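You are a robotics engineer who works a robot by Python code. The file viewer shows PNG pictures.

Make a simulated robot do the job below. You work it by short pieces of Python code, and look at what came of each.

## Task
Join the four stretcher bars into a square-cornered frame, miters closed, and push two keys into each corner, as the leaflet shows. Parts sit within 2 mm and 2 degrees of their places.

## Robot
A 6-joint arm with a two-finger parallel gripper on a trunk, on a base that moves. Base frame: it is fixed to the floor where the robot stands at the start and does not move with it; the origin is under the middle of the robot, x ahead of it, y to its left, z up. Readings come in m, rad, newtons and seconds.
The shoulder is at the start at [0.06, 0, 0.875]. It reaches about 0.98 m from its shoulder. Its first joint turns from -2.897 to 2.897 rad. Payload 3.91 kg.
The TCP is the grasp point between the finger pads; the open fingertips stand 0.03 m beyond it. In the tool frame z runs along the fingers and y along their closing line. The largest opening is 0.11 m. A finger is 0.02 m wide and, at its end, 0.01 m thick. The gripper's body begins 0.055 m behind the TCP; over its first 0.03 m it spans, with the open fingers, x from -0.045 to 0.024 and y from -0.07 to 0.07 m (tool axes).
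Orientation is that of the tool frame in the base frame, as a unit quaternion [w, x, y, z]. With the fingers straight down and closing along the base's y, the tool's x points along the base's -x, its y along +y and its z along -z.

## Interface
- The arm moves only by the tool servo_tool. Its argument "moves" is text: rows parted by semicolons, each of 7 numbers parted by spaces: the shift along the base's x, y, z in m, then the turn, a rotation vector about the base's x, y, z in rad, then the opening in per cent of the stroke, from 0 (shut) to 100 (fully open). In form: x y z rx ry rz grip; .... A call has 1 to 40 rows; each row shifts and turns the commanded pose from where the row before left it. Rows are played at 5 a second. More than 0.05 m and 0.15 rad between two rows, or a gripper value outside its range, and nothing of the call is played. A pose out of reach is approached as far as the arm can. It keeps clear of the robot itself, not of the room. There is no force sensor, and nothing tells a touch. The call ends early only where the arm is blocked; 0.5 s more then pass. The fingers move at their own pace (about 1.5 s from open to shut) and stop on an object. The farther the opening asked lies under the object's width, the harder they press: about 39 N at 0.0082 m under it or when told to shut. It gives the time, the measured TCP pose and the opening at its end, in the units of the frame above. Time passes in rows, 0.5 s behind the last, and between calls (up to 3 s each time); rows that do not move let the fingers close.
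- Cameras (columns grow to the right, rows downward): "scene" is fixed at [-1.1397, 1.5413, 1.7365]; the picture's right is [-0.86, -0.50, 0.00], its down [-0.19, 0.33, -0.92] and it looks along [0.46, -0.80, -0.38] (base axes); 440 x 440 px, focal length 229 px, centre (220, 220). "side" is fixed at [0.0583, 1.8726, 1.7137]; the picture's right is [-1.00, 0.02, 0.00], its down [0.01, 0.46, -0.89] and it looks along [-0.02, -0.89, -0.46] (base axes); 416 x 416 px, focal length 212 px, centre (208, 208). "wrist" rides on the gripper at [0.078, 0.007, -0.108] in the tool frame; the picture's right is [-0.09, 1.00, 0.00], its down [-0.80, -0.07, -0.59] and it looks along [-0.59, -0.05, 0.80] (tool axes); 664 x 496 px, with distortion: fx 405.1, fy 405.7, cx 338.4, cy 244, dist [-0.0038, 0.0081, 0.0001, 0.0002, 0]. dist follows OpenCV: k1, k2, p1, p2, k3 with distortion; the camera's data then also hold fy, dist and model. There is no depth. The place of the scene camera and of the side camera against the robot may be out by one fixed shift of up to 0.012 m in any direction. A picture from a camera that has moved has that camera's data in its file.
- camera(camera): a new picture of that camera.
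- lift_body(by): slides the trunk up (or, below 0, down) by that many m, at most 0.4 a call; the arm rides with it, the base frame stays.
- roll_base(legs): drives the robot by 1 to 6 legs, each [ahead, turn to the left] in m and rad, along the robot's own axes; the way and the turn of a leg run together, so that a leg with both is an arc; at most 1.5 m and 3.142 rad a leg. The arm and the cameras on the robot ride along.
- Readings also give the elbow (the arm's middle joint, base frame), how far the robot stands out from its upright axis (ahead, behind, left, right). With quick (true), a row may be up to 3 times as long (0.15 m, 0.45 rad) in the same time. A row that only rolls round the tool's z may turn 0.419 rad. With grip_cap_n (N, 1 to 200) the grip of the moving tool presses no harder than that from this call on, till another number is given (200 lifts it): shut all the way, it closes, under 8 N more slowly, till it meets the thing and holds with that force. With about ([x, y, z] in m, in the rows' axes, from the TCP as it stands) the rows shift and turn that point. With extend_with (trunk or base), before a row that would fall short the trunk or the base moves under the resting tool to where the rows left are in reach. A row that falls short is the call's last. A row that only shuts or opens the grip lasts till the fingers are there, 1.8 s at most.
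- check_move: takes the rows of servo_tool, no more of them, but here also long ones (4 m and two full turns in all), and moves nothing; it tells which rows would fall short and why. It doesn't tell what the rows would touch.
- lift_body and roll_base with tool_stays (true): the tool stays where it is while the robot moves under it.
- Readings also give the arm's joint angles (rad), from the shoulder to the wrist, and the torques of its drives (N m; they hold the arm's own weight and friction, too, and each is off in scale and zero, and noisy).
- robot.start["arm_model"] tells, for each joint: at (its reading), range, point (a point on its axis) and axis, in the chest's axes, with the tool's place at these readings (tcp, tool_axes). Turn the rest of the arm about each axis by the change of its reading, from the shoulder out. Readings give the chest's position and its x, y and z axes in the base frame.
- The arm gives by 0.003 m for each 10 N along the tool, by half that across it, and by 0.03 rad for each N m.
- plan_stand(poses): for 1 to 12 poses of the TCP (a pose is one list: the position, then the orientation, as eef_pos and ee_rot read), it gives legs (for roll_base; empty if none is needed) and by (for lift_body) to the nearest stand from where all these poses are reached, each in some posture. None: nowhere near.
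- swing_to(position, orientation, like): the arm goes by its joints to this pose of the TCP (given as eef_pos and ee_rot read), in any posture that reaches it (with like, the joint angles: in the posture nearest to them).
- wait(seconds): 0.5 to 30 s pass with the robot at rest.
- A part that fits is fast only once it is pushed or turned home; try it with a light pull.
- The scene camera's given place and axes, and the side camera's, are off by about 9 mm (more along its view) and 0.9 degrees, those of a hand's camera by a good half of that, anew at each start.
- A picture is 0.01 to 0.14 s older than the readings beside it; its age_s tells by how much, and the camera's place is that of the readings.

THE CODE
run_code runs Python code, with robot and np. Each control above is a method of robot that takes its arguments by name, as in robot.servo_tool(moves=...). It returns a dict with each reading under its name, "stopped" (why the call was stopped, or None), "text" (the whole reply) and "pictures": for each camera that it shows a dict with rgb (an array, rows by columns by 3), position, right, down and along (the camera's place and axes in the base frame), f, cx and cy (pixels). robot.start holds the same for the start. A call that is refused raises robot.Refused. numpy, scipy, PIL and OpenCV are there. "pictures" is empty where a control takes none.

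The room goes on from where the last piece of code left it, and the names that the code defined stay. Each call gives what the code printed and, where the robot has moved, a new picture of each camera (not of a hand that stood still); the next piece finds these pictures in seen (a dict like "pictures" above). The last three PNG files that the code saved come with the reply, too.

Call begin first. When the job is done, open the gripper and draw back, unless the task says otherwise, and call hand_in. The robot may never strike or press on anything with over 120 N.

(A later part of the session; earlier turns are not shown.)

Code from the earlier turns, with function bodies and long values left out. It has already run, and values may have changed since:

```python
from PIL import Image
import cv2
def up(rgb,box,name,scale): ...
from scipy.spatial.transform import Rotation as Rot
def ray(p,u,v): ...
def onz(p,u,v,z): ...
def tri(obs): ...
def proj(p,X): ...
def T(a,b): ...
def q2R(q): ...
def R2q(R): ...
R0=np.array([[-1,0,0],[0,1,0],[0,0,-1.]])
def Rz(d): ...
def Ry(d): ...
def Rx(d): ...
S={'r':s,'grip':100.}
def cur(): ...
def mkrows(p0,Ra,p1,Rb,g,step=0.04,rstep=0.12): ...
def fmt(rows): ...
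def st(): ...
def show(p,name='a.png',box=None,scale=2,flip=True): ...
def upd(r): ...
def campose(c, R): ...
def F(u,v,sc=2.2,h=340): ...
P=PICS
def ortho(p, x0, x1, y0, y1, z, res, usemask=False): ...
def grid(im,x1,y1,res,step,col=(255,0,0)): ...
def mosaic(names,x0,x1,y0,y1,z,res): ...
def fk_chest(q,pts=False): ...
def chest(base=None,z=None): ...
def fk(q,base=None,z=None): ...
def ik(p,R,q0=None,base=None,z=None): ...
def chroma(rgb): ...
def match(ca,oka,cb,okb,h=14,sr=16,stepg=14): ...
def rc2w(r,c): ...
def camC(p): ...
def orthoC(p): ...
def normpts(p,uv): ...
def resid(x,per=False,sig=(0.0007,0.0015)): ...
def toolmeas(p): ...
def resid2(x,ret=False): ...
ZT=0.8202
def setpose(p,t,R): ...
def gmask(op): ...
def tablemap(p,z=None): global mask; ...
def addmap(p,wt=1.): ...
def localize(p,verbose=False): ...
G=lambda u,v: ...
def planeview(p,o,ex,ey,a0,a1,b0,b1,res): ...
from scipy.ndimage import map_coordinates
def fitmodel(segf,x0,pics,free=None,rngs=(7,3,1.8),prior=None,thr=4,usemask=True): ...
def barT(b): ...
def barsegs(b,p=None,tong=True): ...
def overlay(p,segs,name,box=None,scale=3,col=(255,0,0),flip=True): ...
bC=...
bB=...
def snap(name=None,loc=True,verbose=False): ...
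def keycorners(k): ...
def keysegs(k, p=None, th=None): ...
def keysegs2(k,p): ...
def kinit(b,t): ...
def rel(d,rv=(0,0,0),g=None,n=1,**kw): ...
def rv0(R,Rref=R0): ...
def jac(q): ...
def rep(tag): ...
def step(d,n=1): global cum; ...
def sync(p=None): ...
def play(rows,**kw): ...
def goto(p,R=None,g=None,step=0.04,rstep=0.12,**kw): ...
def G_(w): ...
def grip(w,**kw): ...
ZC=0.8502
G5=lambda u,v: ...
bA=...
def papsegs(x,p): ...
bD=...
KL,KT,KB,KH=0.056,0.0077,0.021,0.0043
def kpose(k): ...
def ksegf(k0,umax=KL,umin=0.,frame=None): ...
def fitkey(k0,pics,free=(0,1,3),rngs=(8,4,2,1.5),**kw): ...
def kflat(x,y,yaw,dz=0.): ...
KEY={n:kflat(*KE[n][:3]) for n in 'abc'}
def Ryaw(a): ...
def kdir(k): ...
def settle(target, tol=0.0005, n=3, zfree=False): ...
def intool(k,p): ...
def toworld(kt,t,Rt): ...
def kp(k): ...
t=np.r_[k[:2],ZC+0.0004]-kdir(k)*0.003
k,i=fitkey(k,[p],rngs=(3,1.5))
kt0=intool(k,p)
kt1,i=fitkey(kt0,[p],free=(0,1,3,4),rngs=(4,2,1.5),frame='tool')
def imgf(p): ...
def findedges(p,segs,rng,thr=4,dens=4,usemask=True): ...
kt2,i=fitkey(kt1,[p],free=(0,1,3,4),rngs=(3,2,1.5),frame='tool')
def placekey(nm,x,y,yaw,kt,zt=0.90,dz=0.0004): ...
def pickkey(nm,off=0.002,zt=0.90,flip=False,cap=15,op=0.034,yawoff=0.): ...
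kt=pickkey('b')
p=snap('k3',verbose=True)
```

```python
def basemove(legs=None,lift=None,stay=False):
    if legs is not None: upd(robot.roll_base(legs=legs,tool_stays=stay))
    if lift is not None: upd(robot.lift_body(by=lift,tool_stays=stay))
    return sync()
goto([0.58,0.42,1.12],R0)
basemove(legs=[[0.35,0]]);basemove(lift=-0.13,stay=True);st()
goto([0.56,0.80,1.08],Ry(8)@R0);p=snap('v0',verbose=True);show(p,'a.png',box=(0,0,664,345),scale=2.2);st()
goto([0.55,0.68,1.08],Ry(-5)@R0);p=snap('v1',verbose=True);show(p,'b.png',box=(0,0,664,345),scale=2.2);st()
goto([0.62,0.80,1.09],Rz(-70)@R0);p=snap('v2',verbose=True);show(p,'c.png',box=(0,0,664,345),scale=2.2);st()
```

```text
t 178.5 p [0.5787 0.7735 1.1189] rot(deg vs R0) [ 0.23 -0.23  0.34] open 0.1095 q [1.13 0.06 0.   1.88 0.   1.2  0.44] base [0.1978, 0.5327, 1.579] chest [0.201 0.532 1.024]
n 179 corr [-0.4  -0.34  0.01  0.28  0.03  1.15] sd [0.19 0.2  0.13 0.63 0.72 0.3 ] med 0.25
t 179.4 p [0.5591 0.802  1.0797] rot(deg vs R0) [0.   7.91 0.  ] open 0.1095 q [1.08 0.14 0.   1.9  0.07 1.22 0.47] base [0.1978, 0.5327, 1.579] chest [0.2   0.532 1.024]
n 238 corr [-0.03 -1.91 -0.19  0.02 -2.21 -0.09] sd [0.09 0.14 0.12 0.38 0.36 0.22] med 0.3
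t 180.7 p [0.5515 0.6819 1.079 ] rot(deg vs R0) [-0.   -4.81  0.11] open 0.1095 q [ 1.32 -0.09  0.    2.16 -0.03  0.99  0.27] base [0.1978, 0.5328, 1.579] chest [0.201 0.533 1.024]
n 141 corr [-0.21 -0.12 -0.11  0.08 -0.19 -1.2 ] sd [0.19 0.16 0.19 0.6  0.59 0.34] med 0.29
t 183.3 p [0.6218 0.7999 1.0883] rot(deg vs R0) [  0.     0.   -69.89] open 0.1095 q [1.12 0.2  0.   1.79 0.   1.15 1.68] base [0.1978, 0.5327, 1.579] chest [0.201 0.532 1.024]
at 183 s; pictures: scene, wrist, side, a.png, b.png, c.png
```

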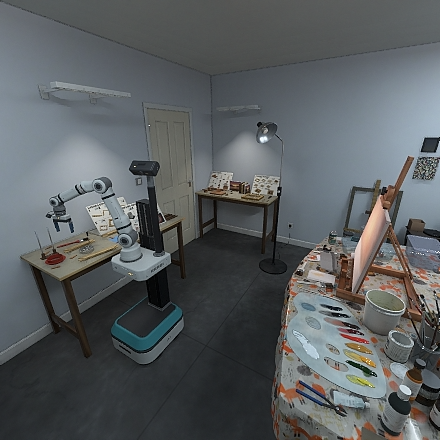

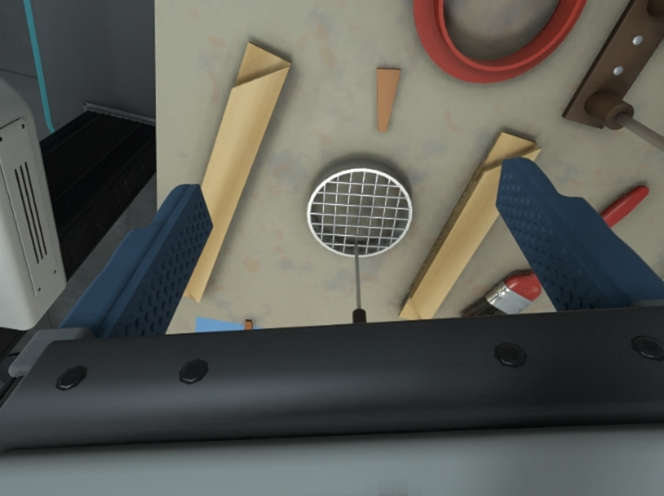

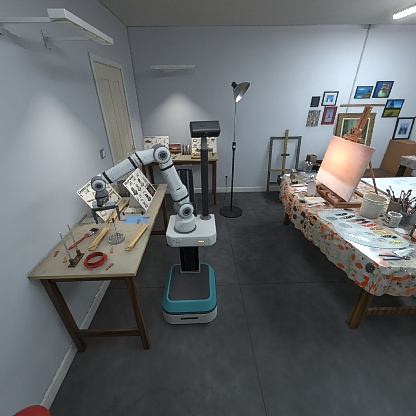

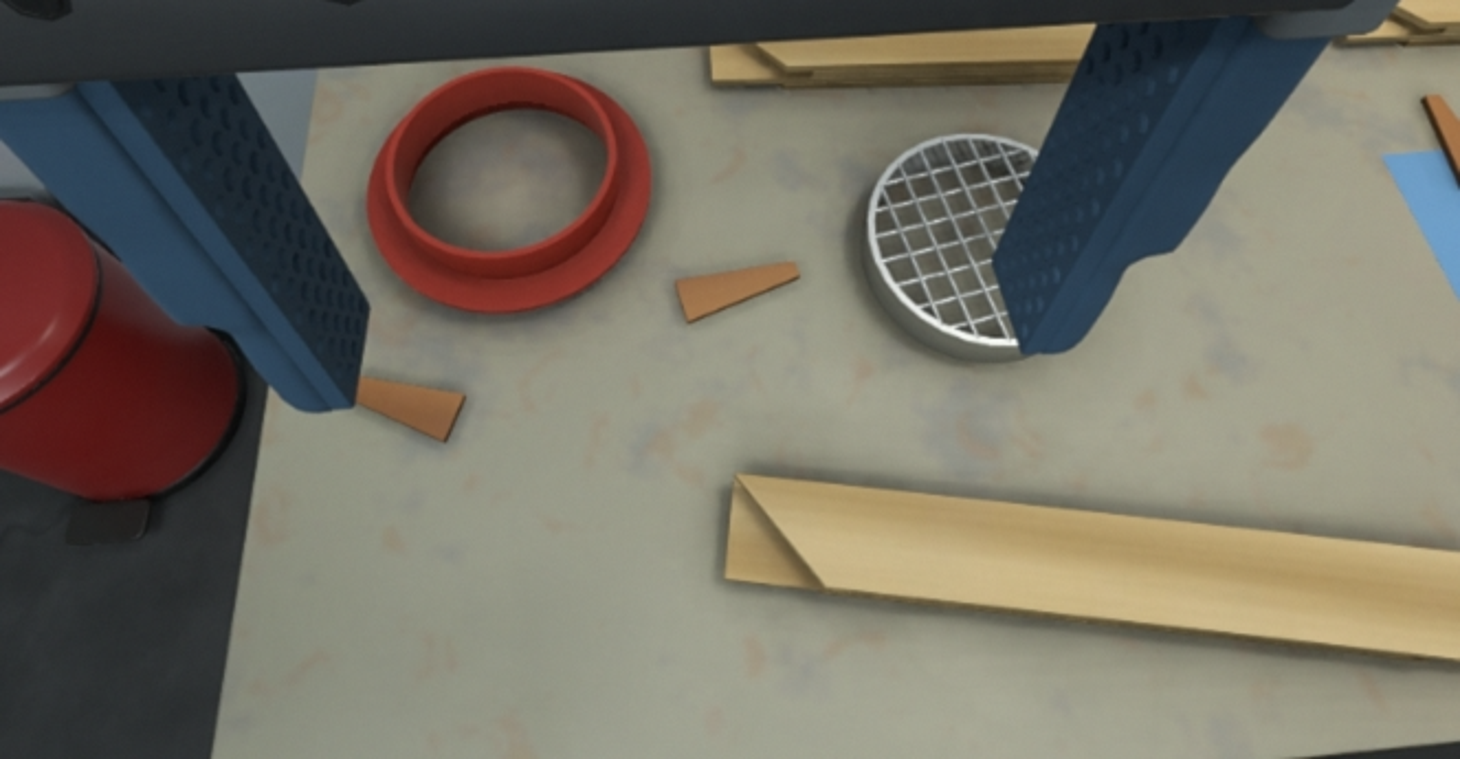

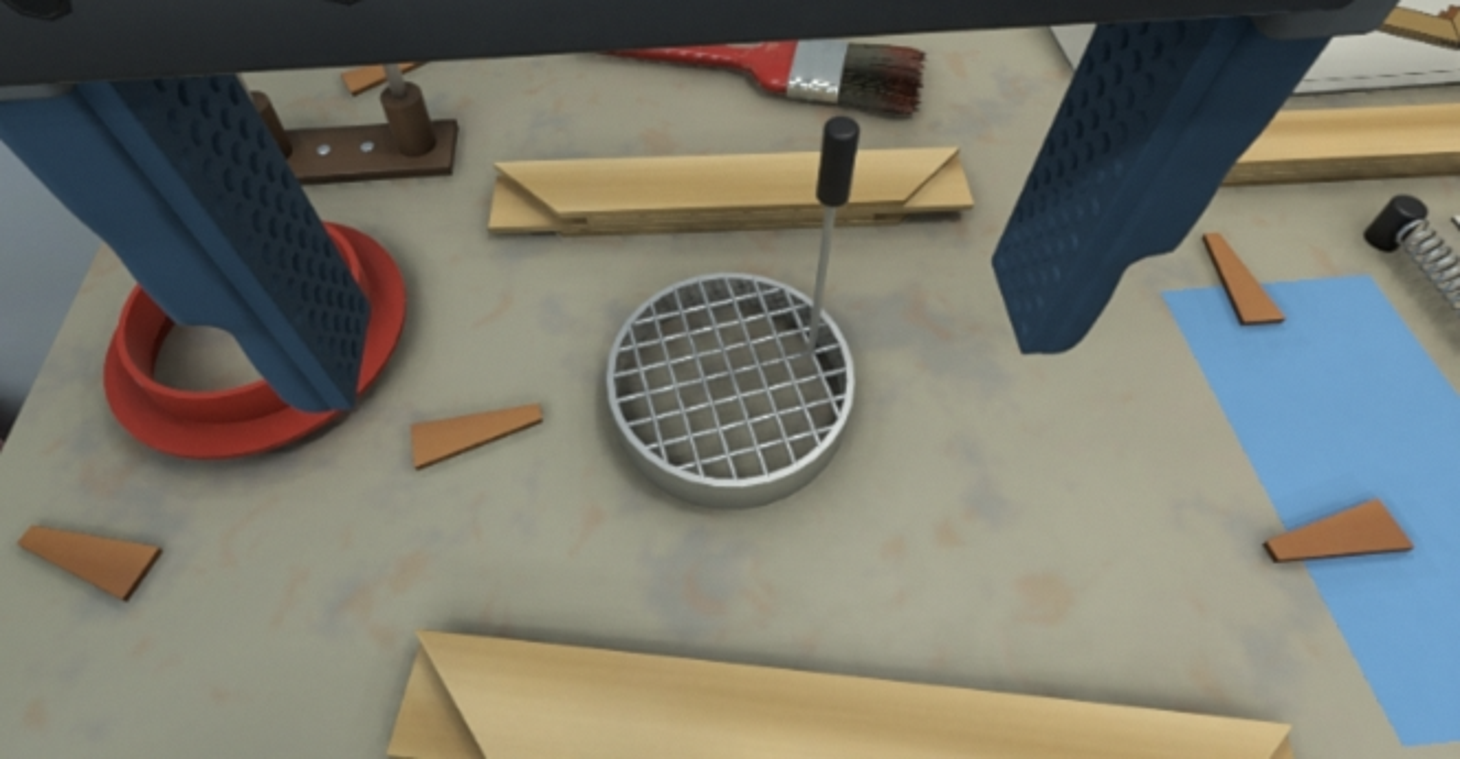

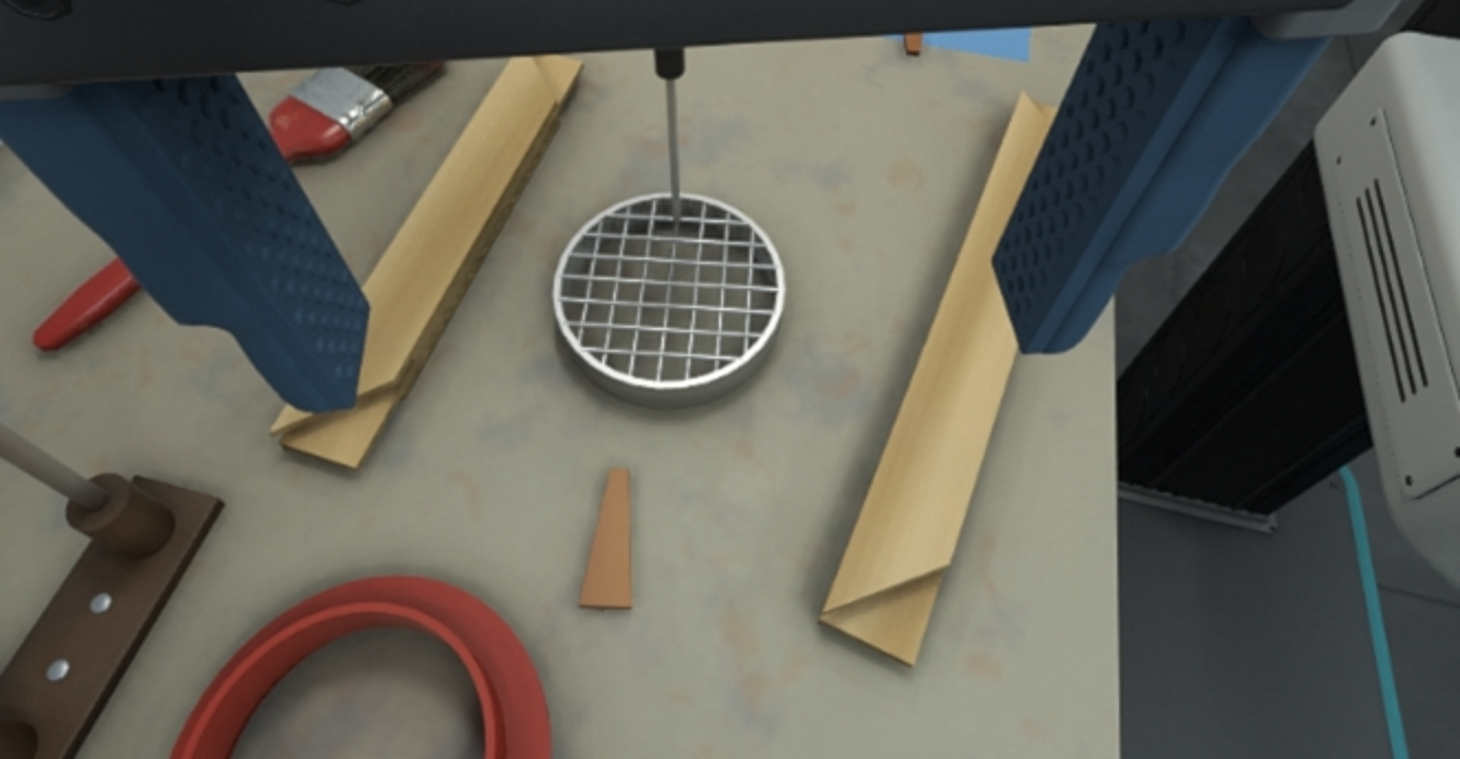

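```python
H5=lambda u,v:F(u,v,2.2,345)
print('knob top',tri([(P['v1'],*H5(841,126)),(P['s4'],*F(1032,95))]))
print('knob bot',tri([(P['v1'],*H5(833,195)),(P['v2'],*H5(670,69))]))
print('stem foot',tri([(P['v1'],*H5(809,358)),(P['v2'],*H5(677,224))]))
def circ(x,p):
    a=np.linspace(0,2*np.pi,25);c=np.c_[x[0]+x[3]*np.cos(a),x[1]+x[3]*np.sin(a),np.full(25,ZT+x[2])]
    return [(c[i],c[i+1]) for i in range(24)]
SV0,i=fitmodel(circ,[0.675,0.66,0.025,0.05],[P[n] for n in ['v0','v1','v2','s4']],rngs=(6,3,2));print(SV0,i)
def kfrom(p,b,t,f=H5):
    B=onz(p,*f(*b),ZT+0.0046);T_=onz(p,*f(*t),ZT+0.0046);return kflat(B[0],B[1],np.arctan2(*(T_-B)[1::-1]))
KEY['d'],i=fitkey(kfrom(P['v1'],(414,446),(540,413)),[P['v0'],P['v1'],P['v2']],rngs=(4,2));print(kp(KEY['d']),i)
KEY['e'],i=fitkey(kfrom(P['v1'],(143,572),(26,534)),[P['v0'],P['v1']],rngs=(4,2));print(kp(KEY['e']),i)
print('rod holder',[onz(P['v2'],*H5(*uv),ZT+0.008) for uv in[(218,498),(135,477)]])
print('rod top',tri([(P['s5'],*F(519,260)),(P['s5'],*F(519,260))]) if 0 else [onz(P['s5'],*F(519,260),z) for z in (1.04,1.06,1.08)])
for nm in 'de':
    k=KEY[nm];print(nm,ik(np.r_[k[:2],ZC],Ryaw(k[3])))
```

```text
knob top (array([0.683 , 0.6227, 0.9753]), array([0.0003, 0.0003]))
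knob bot (array([0.6823, 0.6225, 0.9424]), array([0.0001, 0.0001]))
stem foot (array([0.682 , 0.623 , 0.8374]), array([0.0008, 0.0008]))
[0.6752 0.6594 0.0218 0.0509] {'n': 427, 'med': 0.12, 'sd': array([0.06, 0.06, 0.13, 0.03])}
[660.62 798.85 822.65][-77.43   0.     0.  ] {'n': 132, 'med': 0.19, 'sd': array([0.13, 0.11, 4.58])}
[614.8  897.4  822.65][68.73  0.    0.  ] {'n': 75, 'med': 0.3, 'sd': array([0.17, 0.12, 7.08])}
rod holder [array([0.8288, 0.8006, 0.8282]), array([0.8675, 0.8016, 0.8282])]
rod top [array([0.8522, 0.8236, 1.04  ]), array([0.8479, 0.8202, 1.06  ]), array([0.8437, 0.8168, 1.08  ])]
d (array([ 1.1602,  0.6053,  0.    ,  1.9064, -0.0001,  0.63  ,  1.7702]), np.float64(1.9174884429978227e-08))
e (array([ 0.9484,  0.6219,  0.    ,  1.8727, -0.0001,  0.6472, -0.5689]), np.float64(1.0665963369050872e-10))
at 183 s; pictures: none, as the robot has not moved
```

```python
def placekey(nm,x,y,yaw,kt,zt=0.90,dz=0.0004,clear=0.0009):
    R=Ryaw(yaw-kt[3]);t=np.array([x,y,0])-(R@R0.T)@np.r_[kt[:2],0]
    goto([S['cp'][0],S['cp'][1],zt]);goto([t[0],t[1],zt],R)
    zz=max(ZT+0.0003+KH/2+dz-kt[2],ZC+dz+clear)
    goto([t[0],t[1],zz+0.006]);p=snap();b=S['cp']-p['t']
    goto([t[0]+b[0],t[1]+b[1],zz+np.clip(b[2],-0.001,0.001)],step=0.003);grip(0.029)
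    rel((0,0,0.015),n=2);p=snap();k,i=fitkey(kflat(x,y,yaw,dz),[p]);KEY[nm]=k;print('placed',nm,kp(k),i['n'],i['med'])
    goto([S['cp'][0],S['cp'][1],zt])
goto([0.60,0.87,1.0],Ryaw(0.3))
kt=pickkey('e',op=0.030)
goto([0.61,0.895,0.90]);goto([0.53,0.80,0.91],R0)
placekey('e',0.51,0.412,0,kt);st()
```

```text
pre [ -2.63   0.14 -28.31][ 0.07  0.05 -0.01] z 0.00076
held [ -3.26   0.37 -28.31][-0.3  -0.58 -0.01] 76 0.13 0.0197
placed e [511.19 413.04 823.05][-0.02  0.    0.  ] 73 0.14
t 204.1 p [0.5145 0.4127 0.9007] rot(deg vs R0) [0.23 0.11 0.23] open 0.0286 q [ 2.1   0.26  0.    2.34  0.    0.55 -0.53] base [0.1978, 0.5327, 1.579] chest [0.201 0.532 1.024]
at 204 s; pictures: scene, wrist, side
```

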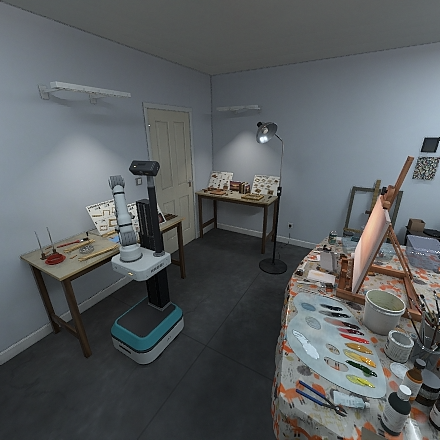

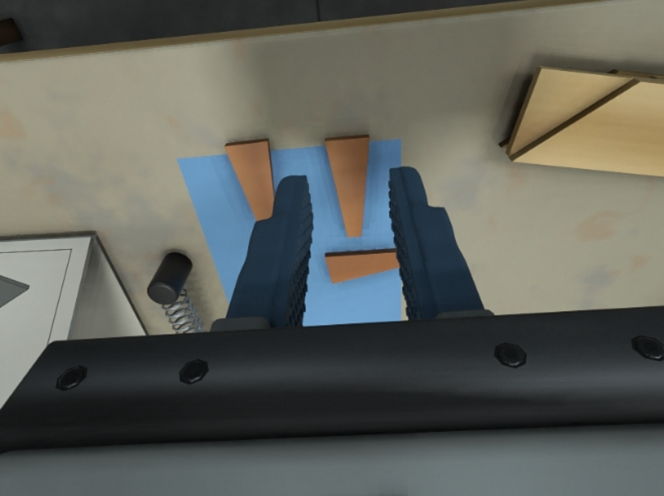

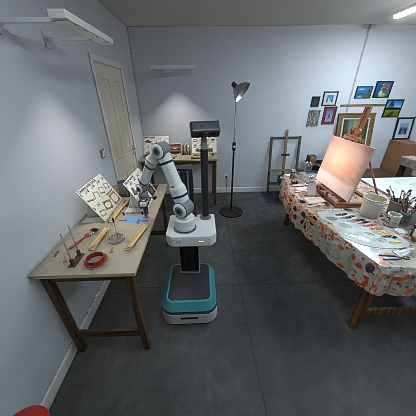

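```python
KN=np.array([0.6826,0.6226,0.965])
goto([0.53,0.48,1.04],Rz(11)@R0,g=G_(0.05));goto([KN[0],KN[1],1.04]);p=snap(verbose=True);print(p['t']-S['cp'])
b=S['cp']-p['t']
goto(KN+b,step=0.02);p=snap('sv0');show(p,'a.png',box=(150,0,550,345),scale=2.5)
grip(0,grip_cap_n=30);p=snap();print(p['open'],p['t']);SVT0=p['t'].copy()
rel((0,0,0.035),n=4);p=snap('sv1');show(p,'b.png',box=(150,0,550,345),scale=2.5);print(p['open'],p['t'])
```

```text
n 145 corr [ 0.13  0.24  0.94 -0.82  0.41 -1.24] sd [0.18 0.18 0.12 0.54 0.8  0.35] med 0.26
[-0.0002  0.0027 -0.0015]
0.0115 [0.6833 0.6208 0.9664]
0.0115 [0.6839 0.6211 1.0014]
at 212 s; pictures: scene, wrist, side, a.png, b.png
```

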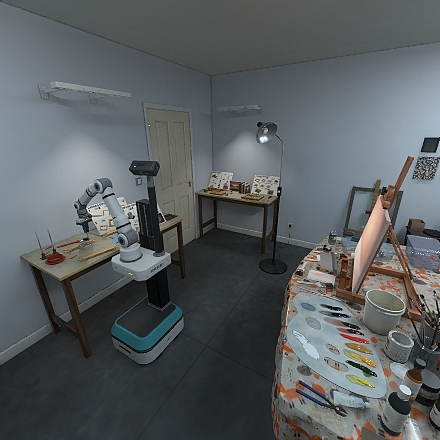

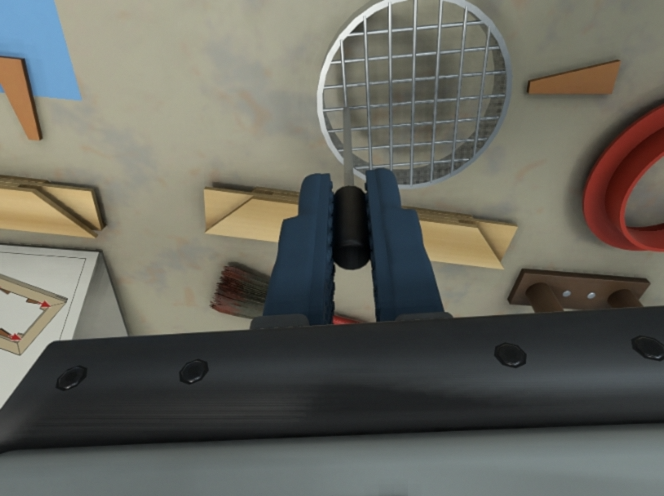

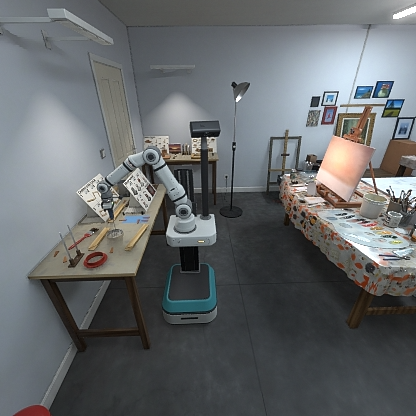

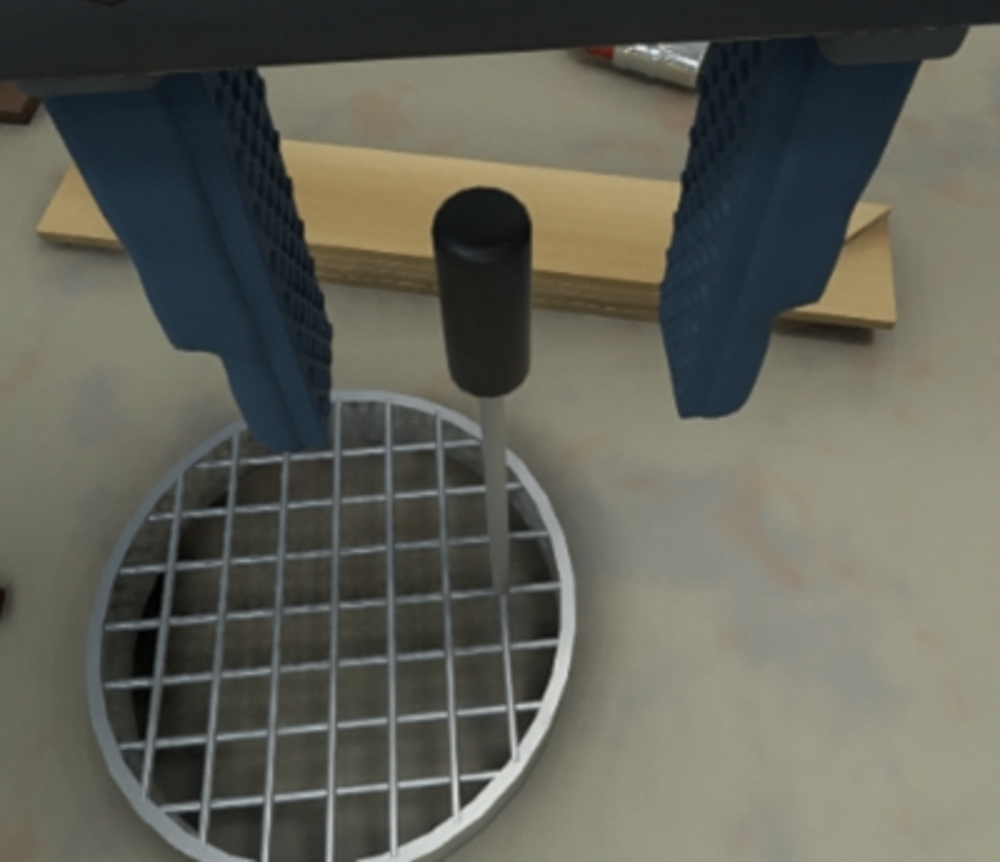

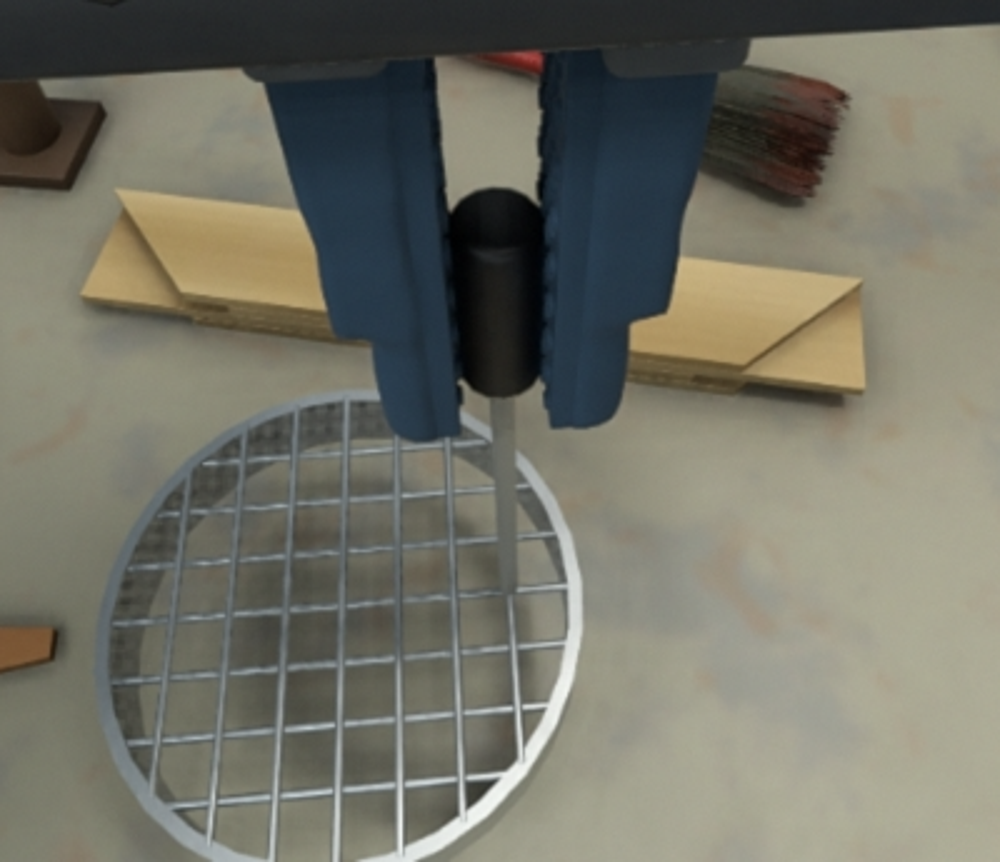

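```python
def goto(p,R=None,g=None,step=0.04,rstep=0.12,hold=2,**kw):
    if R is None: R=S['cR']
    if g is None: g=S['grip']
    rows=mkrows(S['cp'],S['cR'],p,R,g,step,rstep)
    if hold: rows=rows+[[0,0,0,0,0,0,g]]*hold
    return play(rows,**kw)
rel((0,0,0.015),n=2)
SVP=np.array([0.5425,0.873])
goto([0.62,0.72,S['cp'][2]],step=0.02,hold=0);goto([*SVP,S['cp'][2]],step=0.02)
goto([*SVP,SVT0[2]+0.008],step=0.01);p=snap(verbose=True);b=S['cp']-p['t'];print(b)
goto([*SVP,SVT0[2]-0.0005+b[2]],step=0.003);p=snap();print(p['t']);SVT1=p['t'].copy()
grip(0.05);rel((0,0,0.08),n=4);p=snap('sv2');show(p,'a.png',box=(0,0,664,345),scale=2)
goto([0.62,0.72,1.06],Ry(10)@R0,g=100);p=snap('v3',verbose=True);addmap(p)
goto([0.60,0.60,1.04],Ry(5)@R0,g=100);p=snap('v4',verbose=True);addmap(p)
```

```text
n 66 corr [ 0.03 -0.58  0.29  0.37 -0.09  0.17] sd [0.17 0.16 0.3  0.84 0.76 0.53] med 0.29
[ 0.0004 -0.0012 -0.0005]
[0.542  0.8741 0.9667]
n 147 corr [-0.11  0.14  0.4  -0.05 -0.26 -0.42] sd [0.19 0.16 0.13 0.56 0.75 0.3 ] med 0.21
n 291 corr [-0.75 -0.32 -0.25  0.45 -0.31 -1.64] sd [0.17 0.17 0.11 0.63 0.74 0.3 ] med 0.22
at 225 s; pictures: scene, wrist, side, a.png
```

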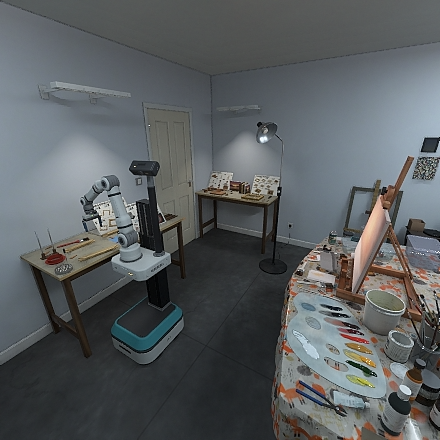

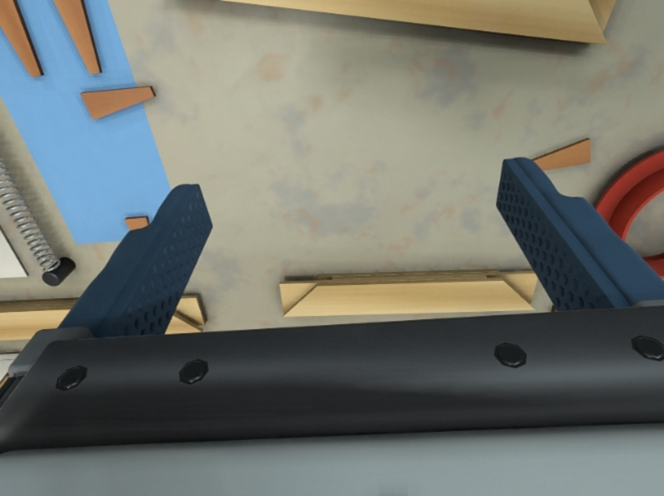

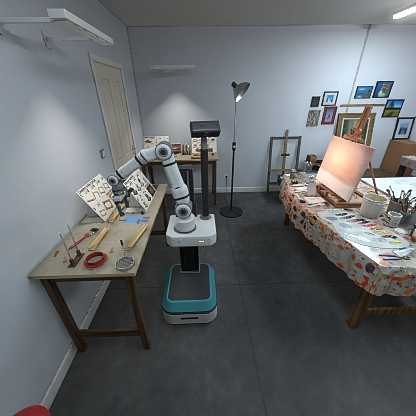

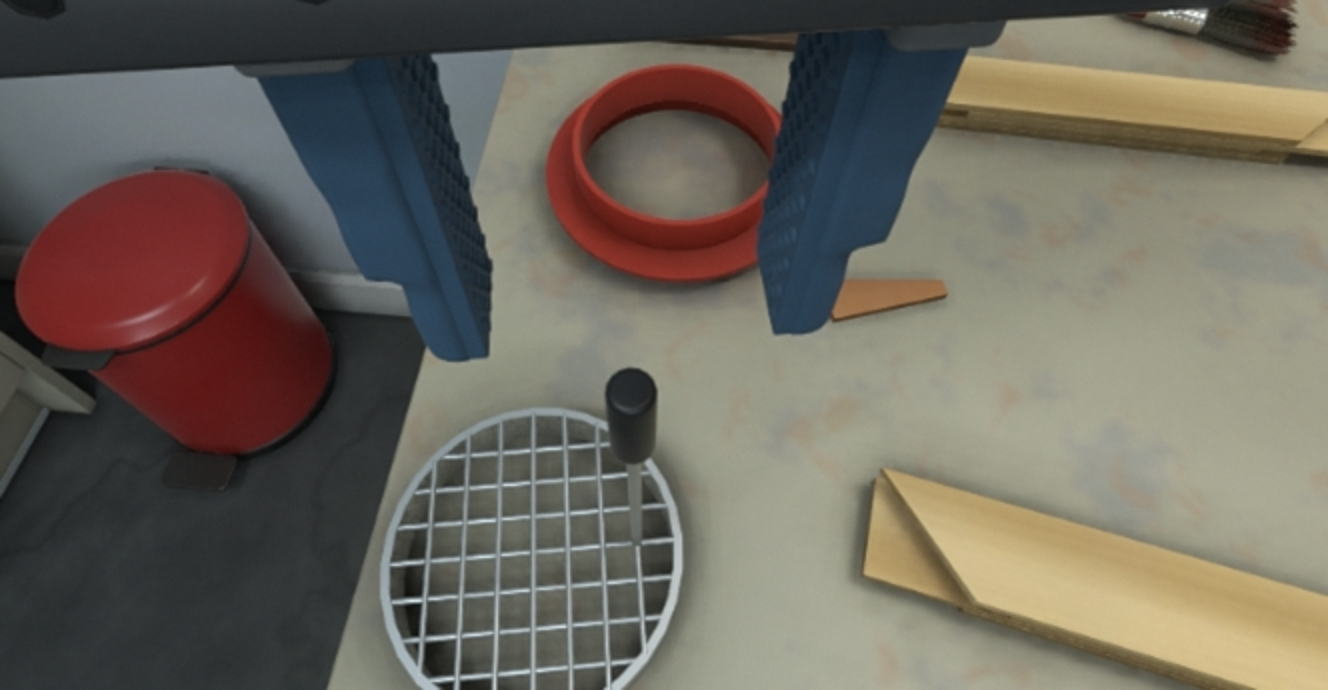

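```python
goto([0.66,0.76,1.04],Ryaw(KEY['d'][3]))
kt=pickkey('d',off=0.007,op=0.029,zt=0.93)
placekey('d',0.625,0.60,0,kt,dz=0,clear=0.0004)
BAR={'A':bA,'B':bB,'C':bC,'D':bD}
for n,L in zip('ABCD',(0.2535,0.304,0.2535,0.304)): BAR[n][3:6]=[L,0.038,0.0198]
def barmid(b): return barT(b)(0,b[4]/2,0)
def fitbar(n,pics,rngs=(8,4,2,1.5),tong=True,b0=None):
    b,i=fitmodel(lambda b,p:barsegs(b,p,tong),BAR[n] if b0 is None else b0,pics,free=[0,1,2],rngs=rngs);BAR[n]=b
    print('bar',n,(b[:2]*1000).round(2),round(np.degrees(b[2]),2),i['n'],i['med'],i['sd']);return b
b=BAR['D'];m=barmid(b);R=Ryaw(b[2]+np.pi)
goto([m[0],m[1],0.93],R,g=G_(0.06));p=snap(verbose=True);fitbar('D',[p]);overlay(p,barsegs(BAR['D']),'a.png',scale=2)
bb=S['cp']-p['t'];print(bb)
goto([m[0]+bb[0],m[1]+bb[1],ZC+0.002+bb[2]],step=0.02);p=snap(verbose=True);print(p['t']-m);st()
```

```text
pre [ -8.61  -0.62 -28.01][-0.01 -0.16  0.01] z 0.00048
held [ -9.11   0.4  -28.01][-2.72 -0.23  0.01] 78 0.27 0.0198
placed d [625.34 600.25 822.65][-0.16  0.    0.  ] 75 0.26
n 74 corr [ 0.34 -0.25  1.18 -0.26 -0.5  -1.12] sd [0.15 0.16 0.26 0.96 0.9  0.63] med 0.21
bar D [513.03 641.48] -100.92 159 0.16 [0.04 0.18 0.48]
[ 0.0005 -0.0008 -0.0005]
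n 20 corr [ 0.8  -1.44  0.2  -0.42  0.29  0.29] sd [0.21 0.12 0.3  1.11 0.99 0.9 ] med 0.16
[-0.0005 -0.0005  0.0319]
t 246.2 p [0.5305 0.6382 0.8528] rot(deg vs R0) [ 0.03 -0.32 79.13] open 0.0599 q [ 1.44  0.34  0.    2.44  0.01  0.36 -1.26] base [0.1978, 0.5327, 1.579] chest [0.2   0.532 1.024]
at 246 s; pictures: scene, wrist, side, a.png
```

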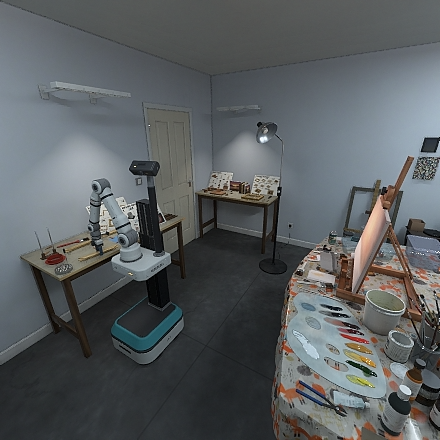

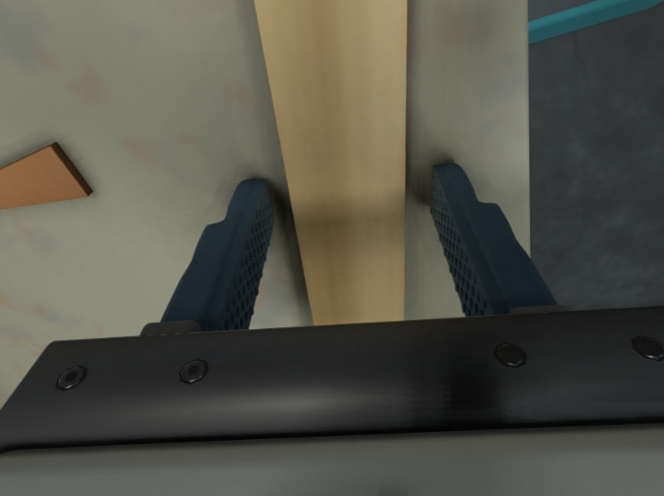

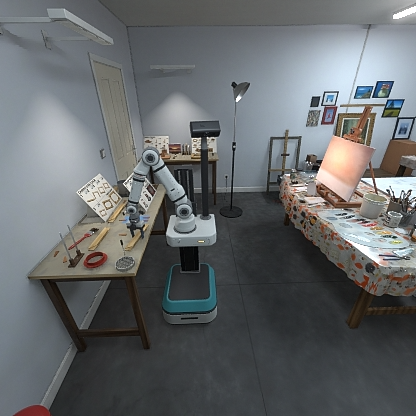

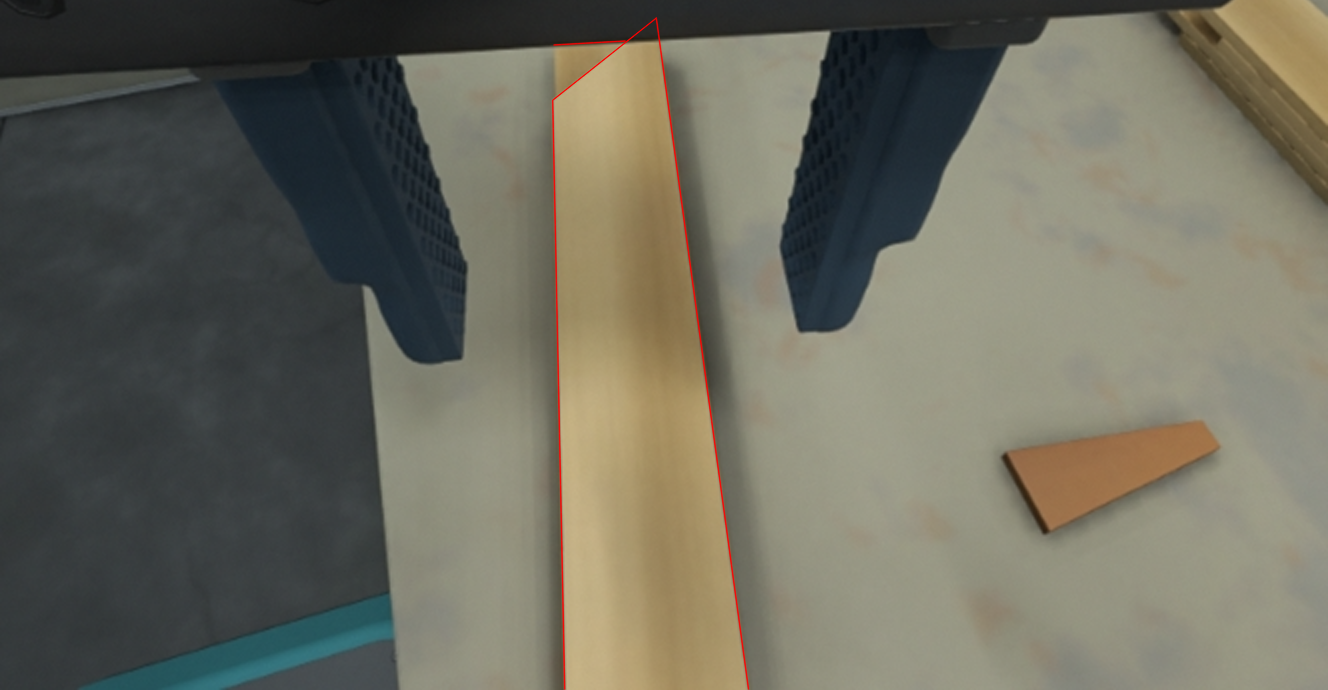

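```python
def holdbar(n,cap=30):
    grip(0,grip_cap_n=cap);p=snap();print('grip',p['open'],p['t']);S['zh']=p['t'][2]
    b=BAR[n].copy();m=barmid(b);Rb=p['Rt']@R0.T;S['du']=(Rb.T@(m-p['t']))[0]
    return p
def setbar(n,mx,my,yaw,zt,op=0.05):
    # yaw: gripper yaw; S['du']: bar middle ahead of TCP
    R=Ryaw(yaw);t=np.array([mx,my])-S['du']*np.array([np.cos(yaw),np.sin(yaw)])
    goto([*t,zt],R,step=0.025,rstep=0.1);goto([*t,S['zh']+0.007],step=0.015);p=snap();b=S['cp']-p['t']
    goto([t[0]+b[0],t[1]+b[1],S['zh']+b[2]],step=0.003);grip(op);rel((0,0,0.05),n=3)
def barat(n,mx,my,a):
    b=BAR[n].copy();b[2]=a;b[0]=mx+np.sin(a)*0.019;b[1]=my-np.cos(a)*0.019;BAR[n]=b
holdbar('D');rel((0,0,0.04),n=4)
setbar('D',0.657,0.487,0,0.892);barat('D',0.657,0.487,np.pi)
goto([0.66,0.56,1.03],Rz(-90)@Ry(8)@R0,g=100);p=snap('v5',verbose=True);addmap(p);fitbar('D',[p]);fitbar('C',[p])
overlay(p,barsegs(BAR['D'])+barsegs(BAR['C']),'a.png',scale=2.2)
```

```text
grip 0.0377 [0.5322 0.6377 0.8524]
n 137 corr [ 0.33  0.36  0.27  0.49  0.23 -0.13] sd [0.19 0.19 0.15 0.89 0.82 0.42] med 0.23
bar D [657.  506.2] 179.71 136 0.06 [50.    0.26  0.5 ]
bar C [773.51 649.31] -92.69 76 0.14 [0.12 0.15 1.54]
at 260 s; pictures: scene, wrist, side, a.png
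```

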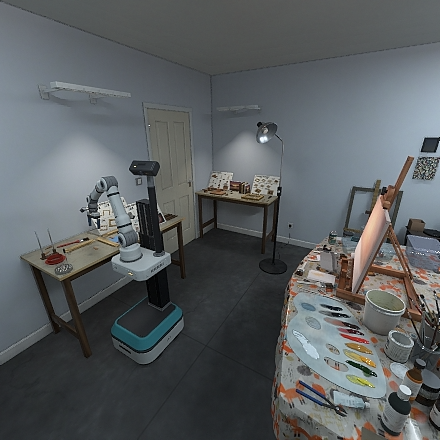

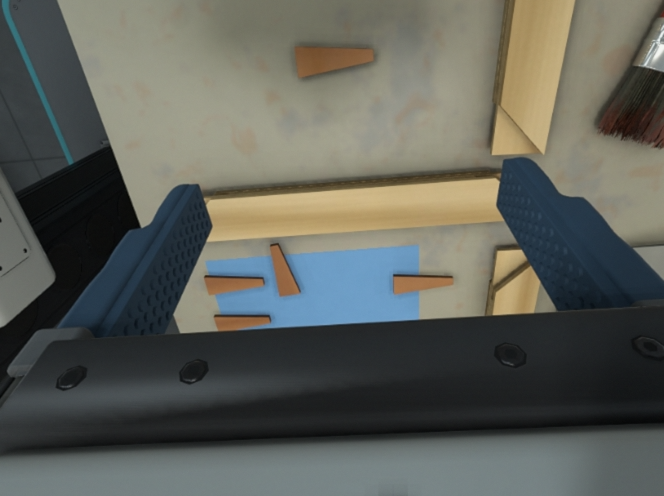

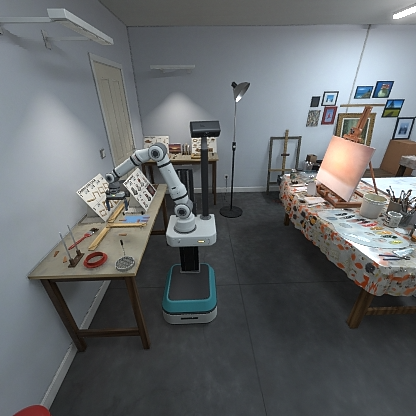

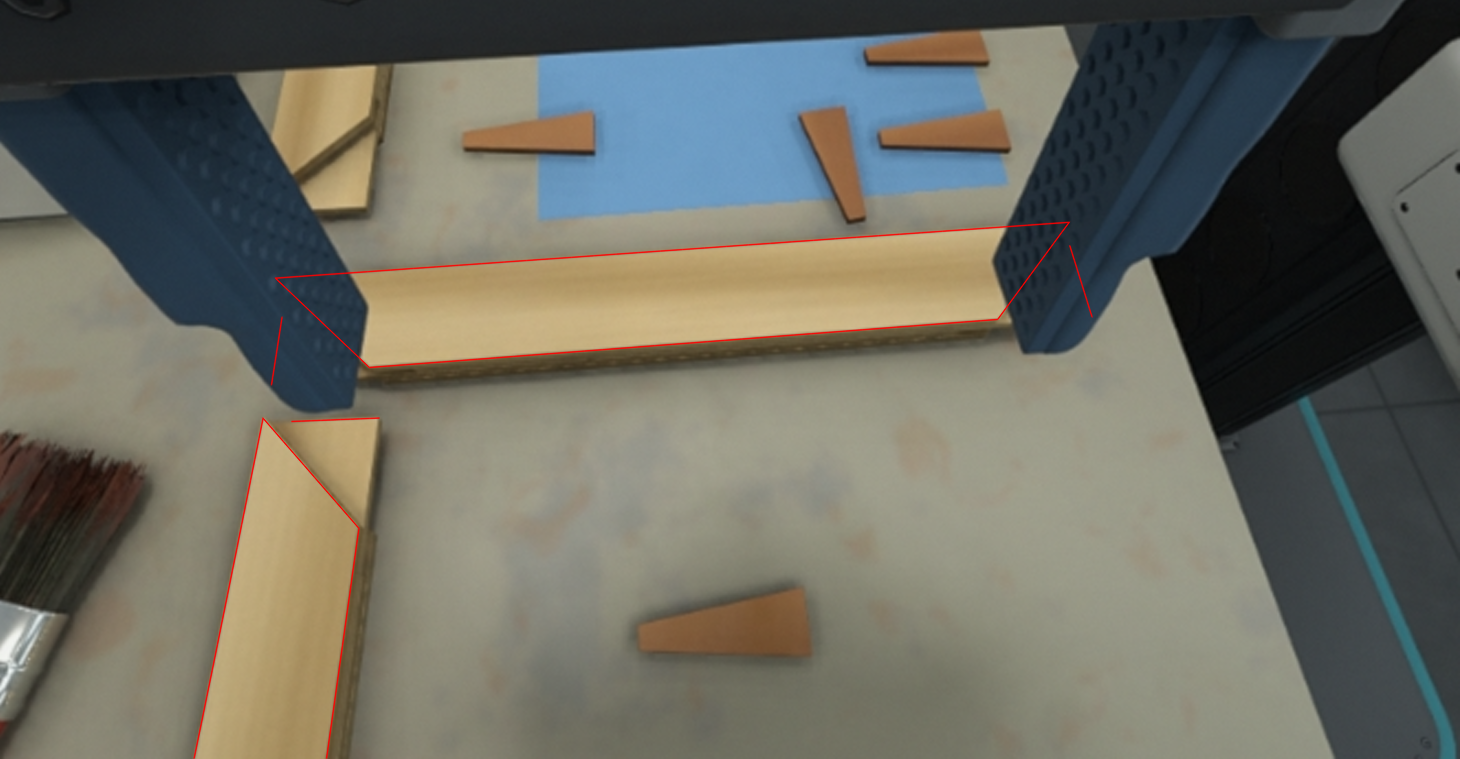

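```python
def mate(b,L2,side):
    # pose of the bar that joins bar b at its +u end (side=+1) or -u end (side=-1)
    o=barT(b)(side*(b[3]/2-b[4]),-(L2/2-b[4]),0); return np.array([o[0],o[1],b[2]-side*np.pi/2,L2,b[4],b[5]])
def wrap(a): return (a+np.pi)%(2*np.pi)-np.pi
def jerr(nD,nC,side):
    # error of bar nC's joint corner, in nC's target axes (along, outward), and angle
    tg=mate(BAR[nD],BAR[nC][3],side);b=BAR[nC];u=-side*(b[3]/2-0.019)
    d=barT(b)(u,0.019,0)-barT(tg)(u,0.019,0);c,s_=np.cos(tg[2]),np.sin(tg[2])
    return np.array([side*(c*d[0]+s_*d[1])*1000,(-s_*d[0]+c*d[1])*1000,np.degrees(wrap(b[2]-tg[2]))])
print(mate(BAR['D'],0.2535,-1),BAR['C'],jerr('D','C',-1))
b=BAR['C'];g=barT(b)(b[3]/2-0.057,0.019,0);R=Ryaw(b[2]+np.pi)
goto([0.70,0.57,1.0],R0);goto([g[0],g[1],0.97],R,g=G_(0.056));goto([g[0],g[1]-0.02,0.92]);p=snap('j0',verbose=True);fitbar('D',[p,P['v5']]);fitbar('C',[p]);overlay(p,barsegs(BAR['D'])+barsegs(BAR['C']),'a.png',scale=2)
b=BAR['C'];g=barT(b)(b[3]/2-0.057,0.019,0);bb=S['cp']-p['t']
goto([g[0]+bb[0],g[1]+bb[1],0.90],Ryaw(b[2]+np.pi),hold=0);goto([g[0]+bb[0],g[1]+bb[1],ZC+0.004+bb[2]],step=0.015);p=snap(verbose=True);print(p['t']-g,rv0(p['Rt']));st()
```

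```text
[0.7715 0.5944 4.7073 0.2535 0.038  0.0198] [ 0.7735  0.6493 -1.6177  0.2535  0.038   0.0198] [54.2516 -2.7498 -2.3951]
n 113 corr [ 0.57  1.01  0.44  0.31 -0.36 -0.7 ] sd [0.12 0.09 0.08 0.81 0.58 0.36] med 0.22
bar D [656.69 506.21] 179.71 138 0.07 [0.12 0.03 0.5 ]
bar C [773.59 649.05] -92.64 154 0.08 [0.04 0.04 0.5 ]
n 20 corr [0.18 0.03 0.36 0.02 0.07 0.02] sd [0.26 0.22 0.5  1.   0.99 0.98] med 0.2
[-0.0001  0.0002  0.0333] [ 0.1997  0.2119 87.3764]
t 269.3 p [0.79   0.5791 0.8536] rot(deg vs R0) [ 0.32  0.01 87.41] open 0.0555 q [ 1.6   0.75  0.    1.6  -0.    0.79 -1.55] base [0.1978, 0.5328, 1.579] chest [0.201 0.532 1.024]
at 269 s; pictures: scene, wrist, side, a.png
```

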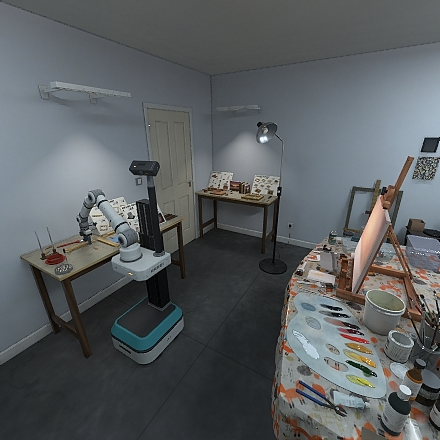

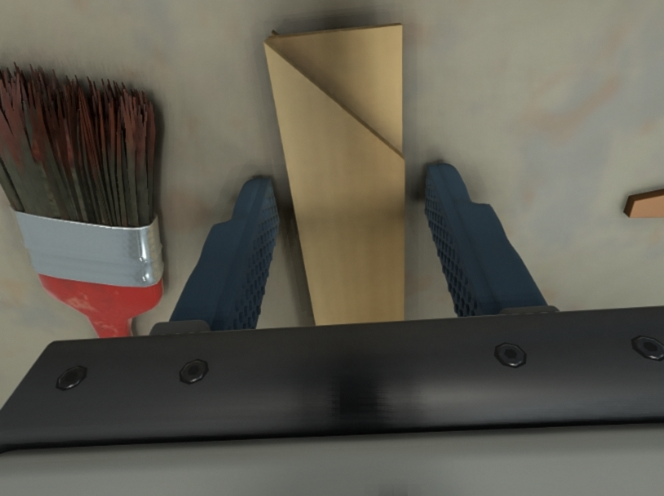

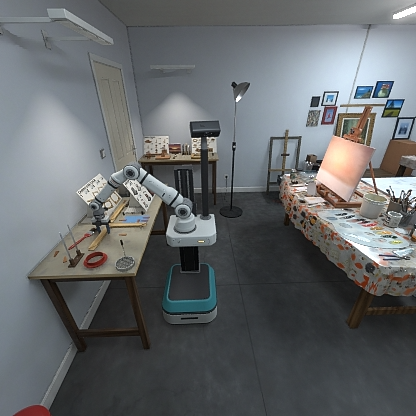

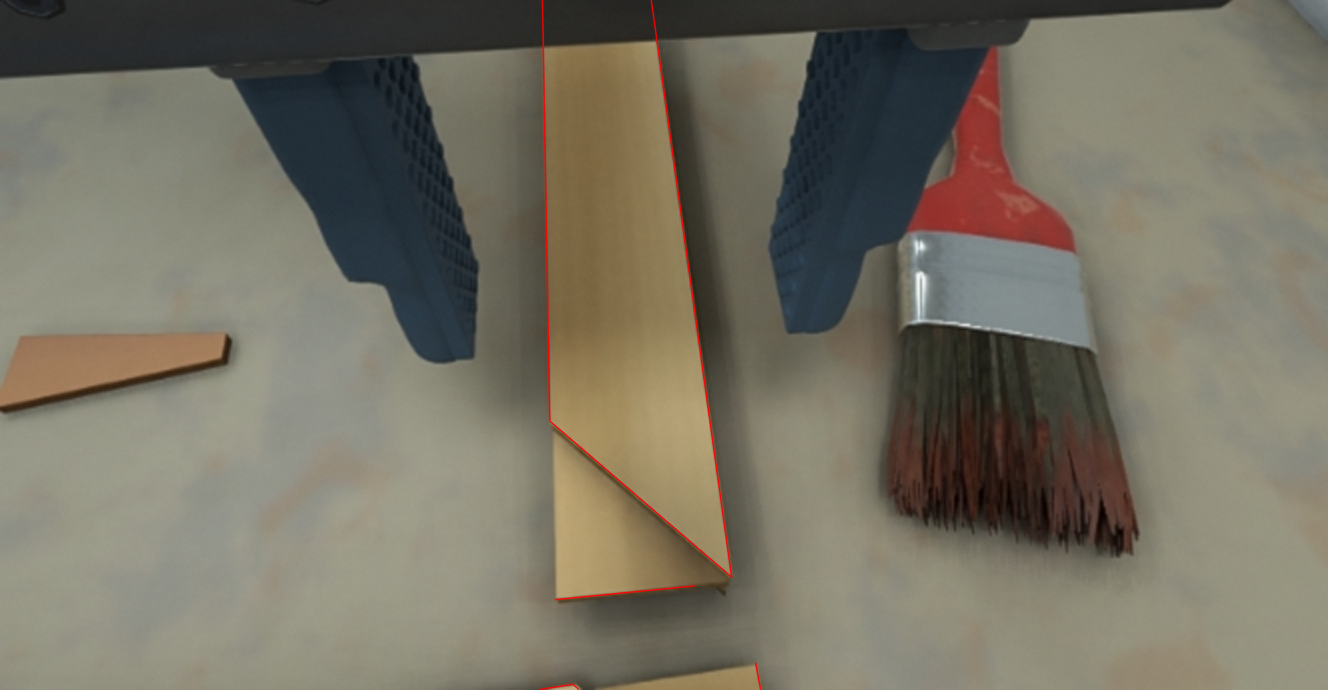

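```python
def slidebar(n,tg,step=0.002,dz=0.,hold=2):
    b=BAR[n];a=wrap(tg[2]-b[2]);Rr=Rz(np.degrees(a));t=S['p']['t']
    new=np.r_[tg[:2],0]+Rr@(t-np.r_[b[:2],0])
    d=new-t;d[2]=dz
    goto(S['cp']+d,Rr@S['cR'],step=step,rstep=0.01,hold=hold);BAR[n]=np.array(tg,float)
def backoff(tg,side,d,out=0.):
    o=barT(tg)(side*d,out,0);t=tg.copy();t[:2]=o[:2];return t
def look2(nD,nC,side,name='a.png',rngs=(5,3,1.5),**kw):
    p=snap();fitbar(nD,[p],rngs,**kw);fitbar(nC,[p],rngs,**kw);print('joint err',jerr(nD,nC,side).round(2),'z',round(p['t'][2],5),'cmd-true',((S['cp']-p['t'])*1000).round(1),p['tq'])
    if name: overlay(p,barsegs(BAR[nD])+barsegs(BAR[nC]),name,scale=2.2)
    return p
grip(0,grip_cap_n=12);p=snap();print(p['open'],p['t']);fitbar('C',[p])
slidebar('C',backoff(mate(BAR['D'],0.2535,-1),-1,0.043),dz=-0.0008)
p=snap();fitbar('C',[p]);print(jerr('D','C',-1),p['t'],p['tq'])
slidebar('C',backoff(mate(BAR['D'],0.2535,-1),-1,0.033),step=0.001)
p=look2('D','C',-1)
```

```text
0.0379 [0.7895 0.5782 0.8533]
bar C [773.2  649.25] -92.73 118 0.19 [0.06 0.03 0.64]
bar C [771.72 636.27] 269.81 118 0.19 [0.06 0.03 0.64]
[41.9375  0.5446  0.0997] [0.791  0.566  0.8534] [-0.31, -15.72, -0.13, -7.39, -0.08, 0.05, -0.04]
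bar D [657.05 505.93] 179.77 88 0.07 [0.06 0.06 0.67]
bar C [770.64 628.09] 269.76 114 0.2 [0.06 0.04 0.59]
joint err [33.87 -0.91 -0.  ] z 0.85383 cmd-true [-0.6 -1.2 -1.6] [0.26, -15.44, -0.18, -7.04, -0.51, -0.1, 0.02]
at 275 s; pictures: scene, wrist, side, a.png
```

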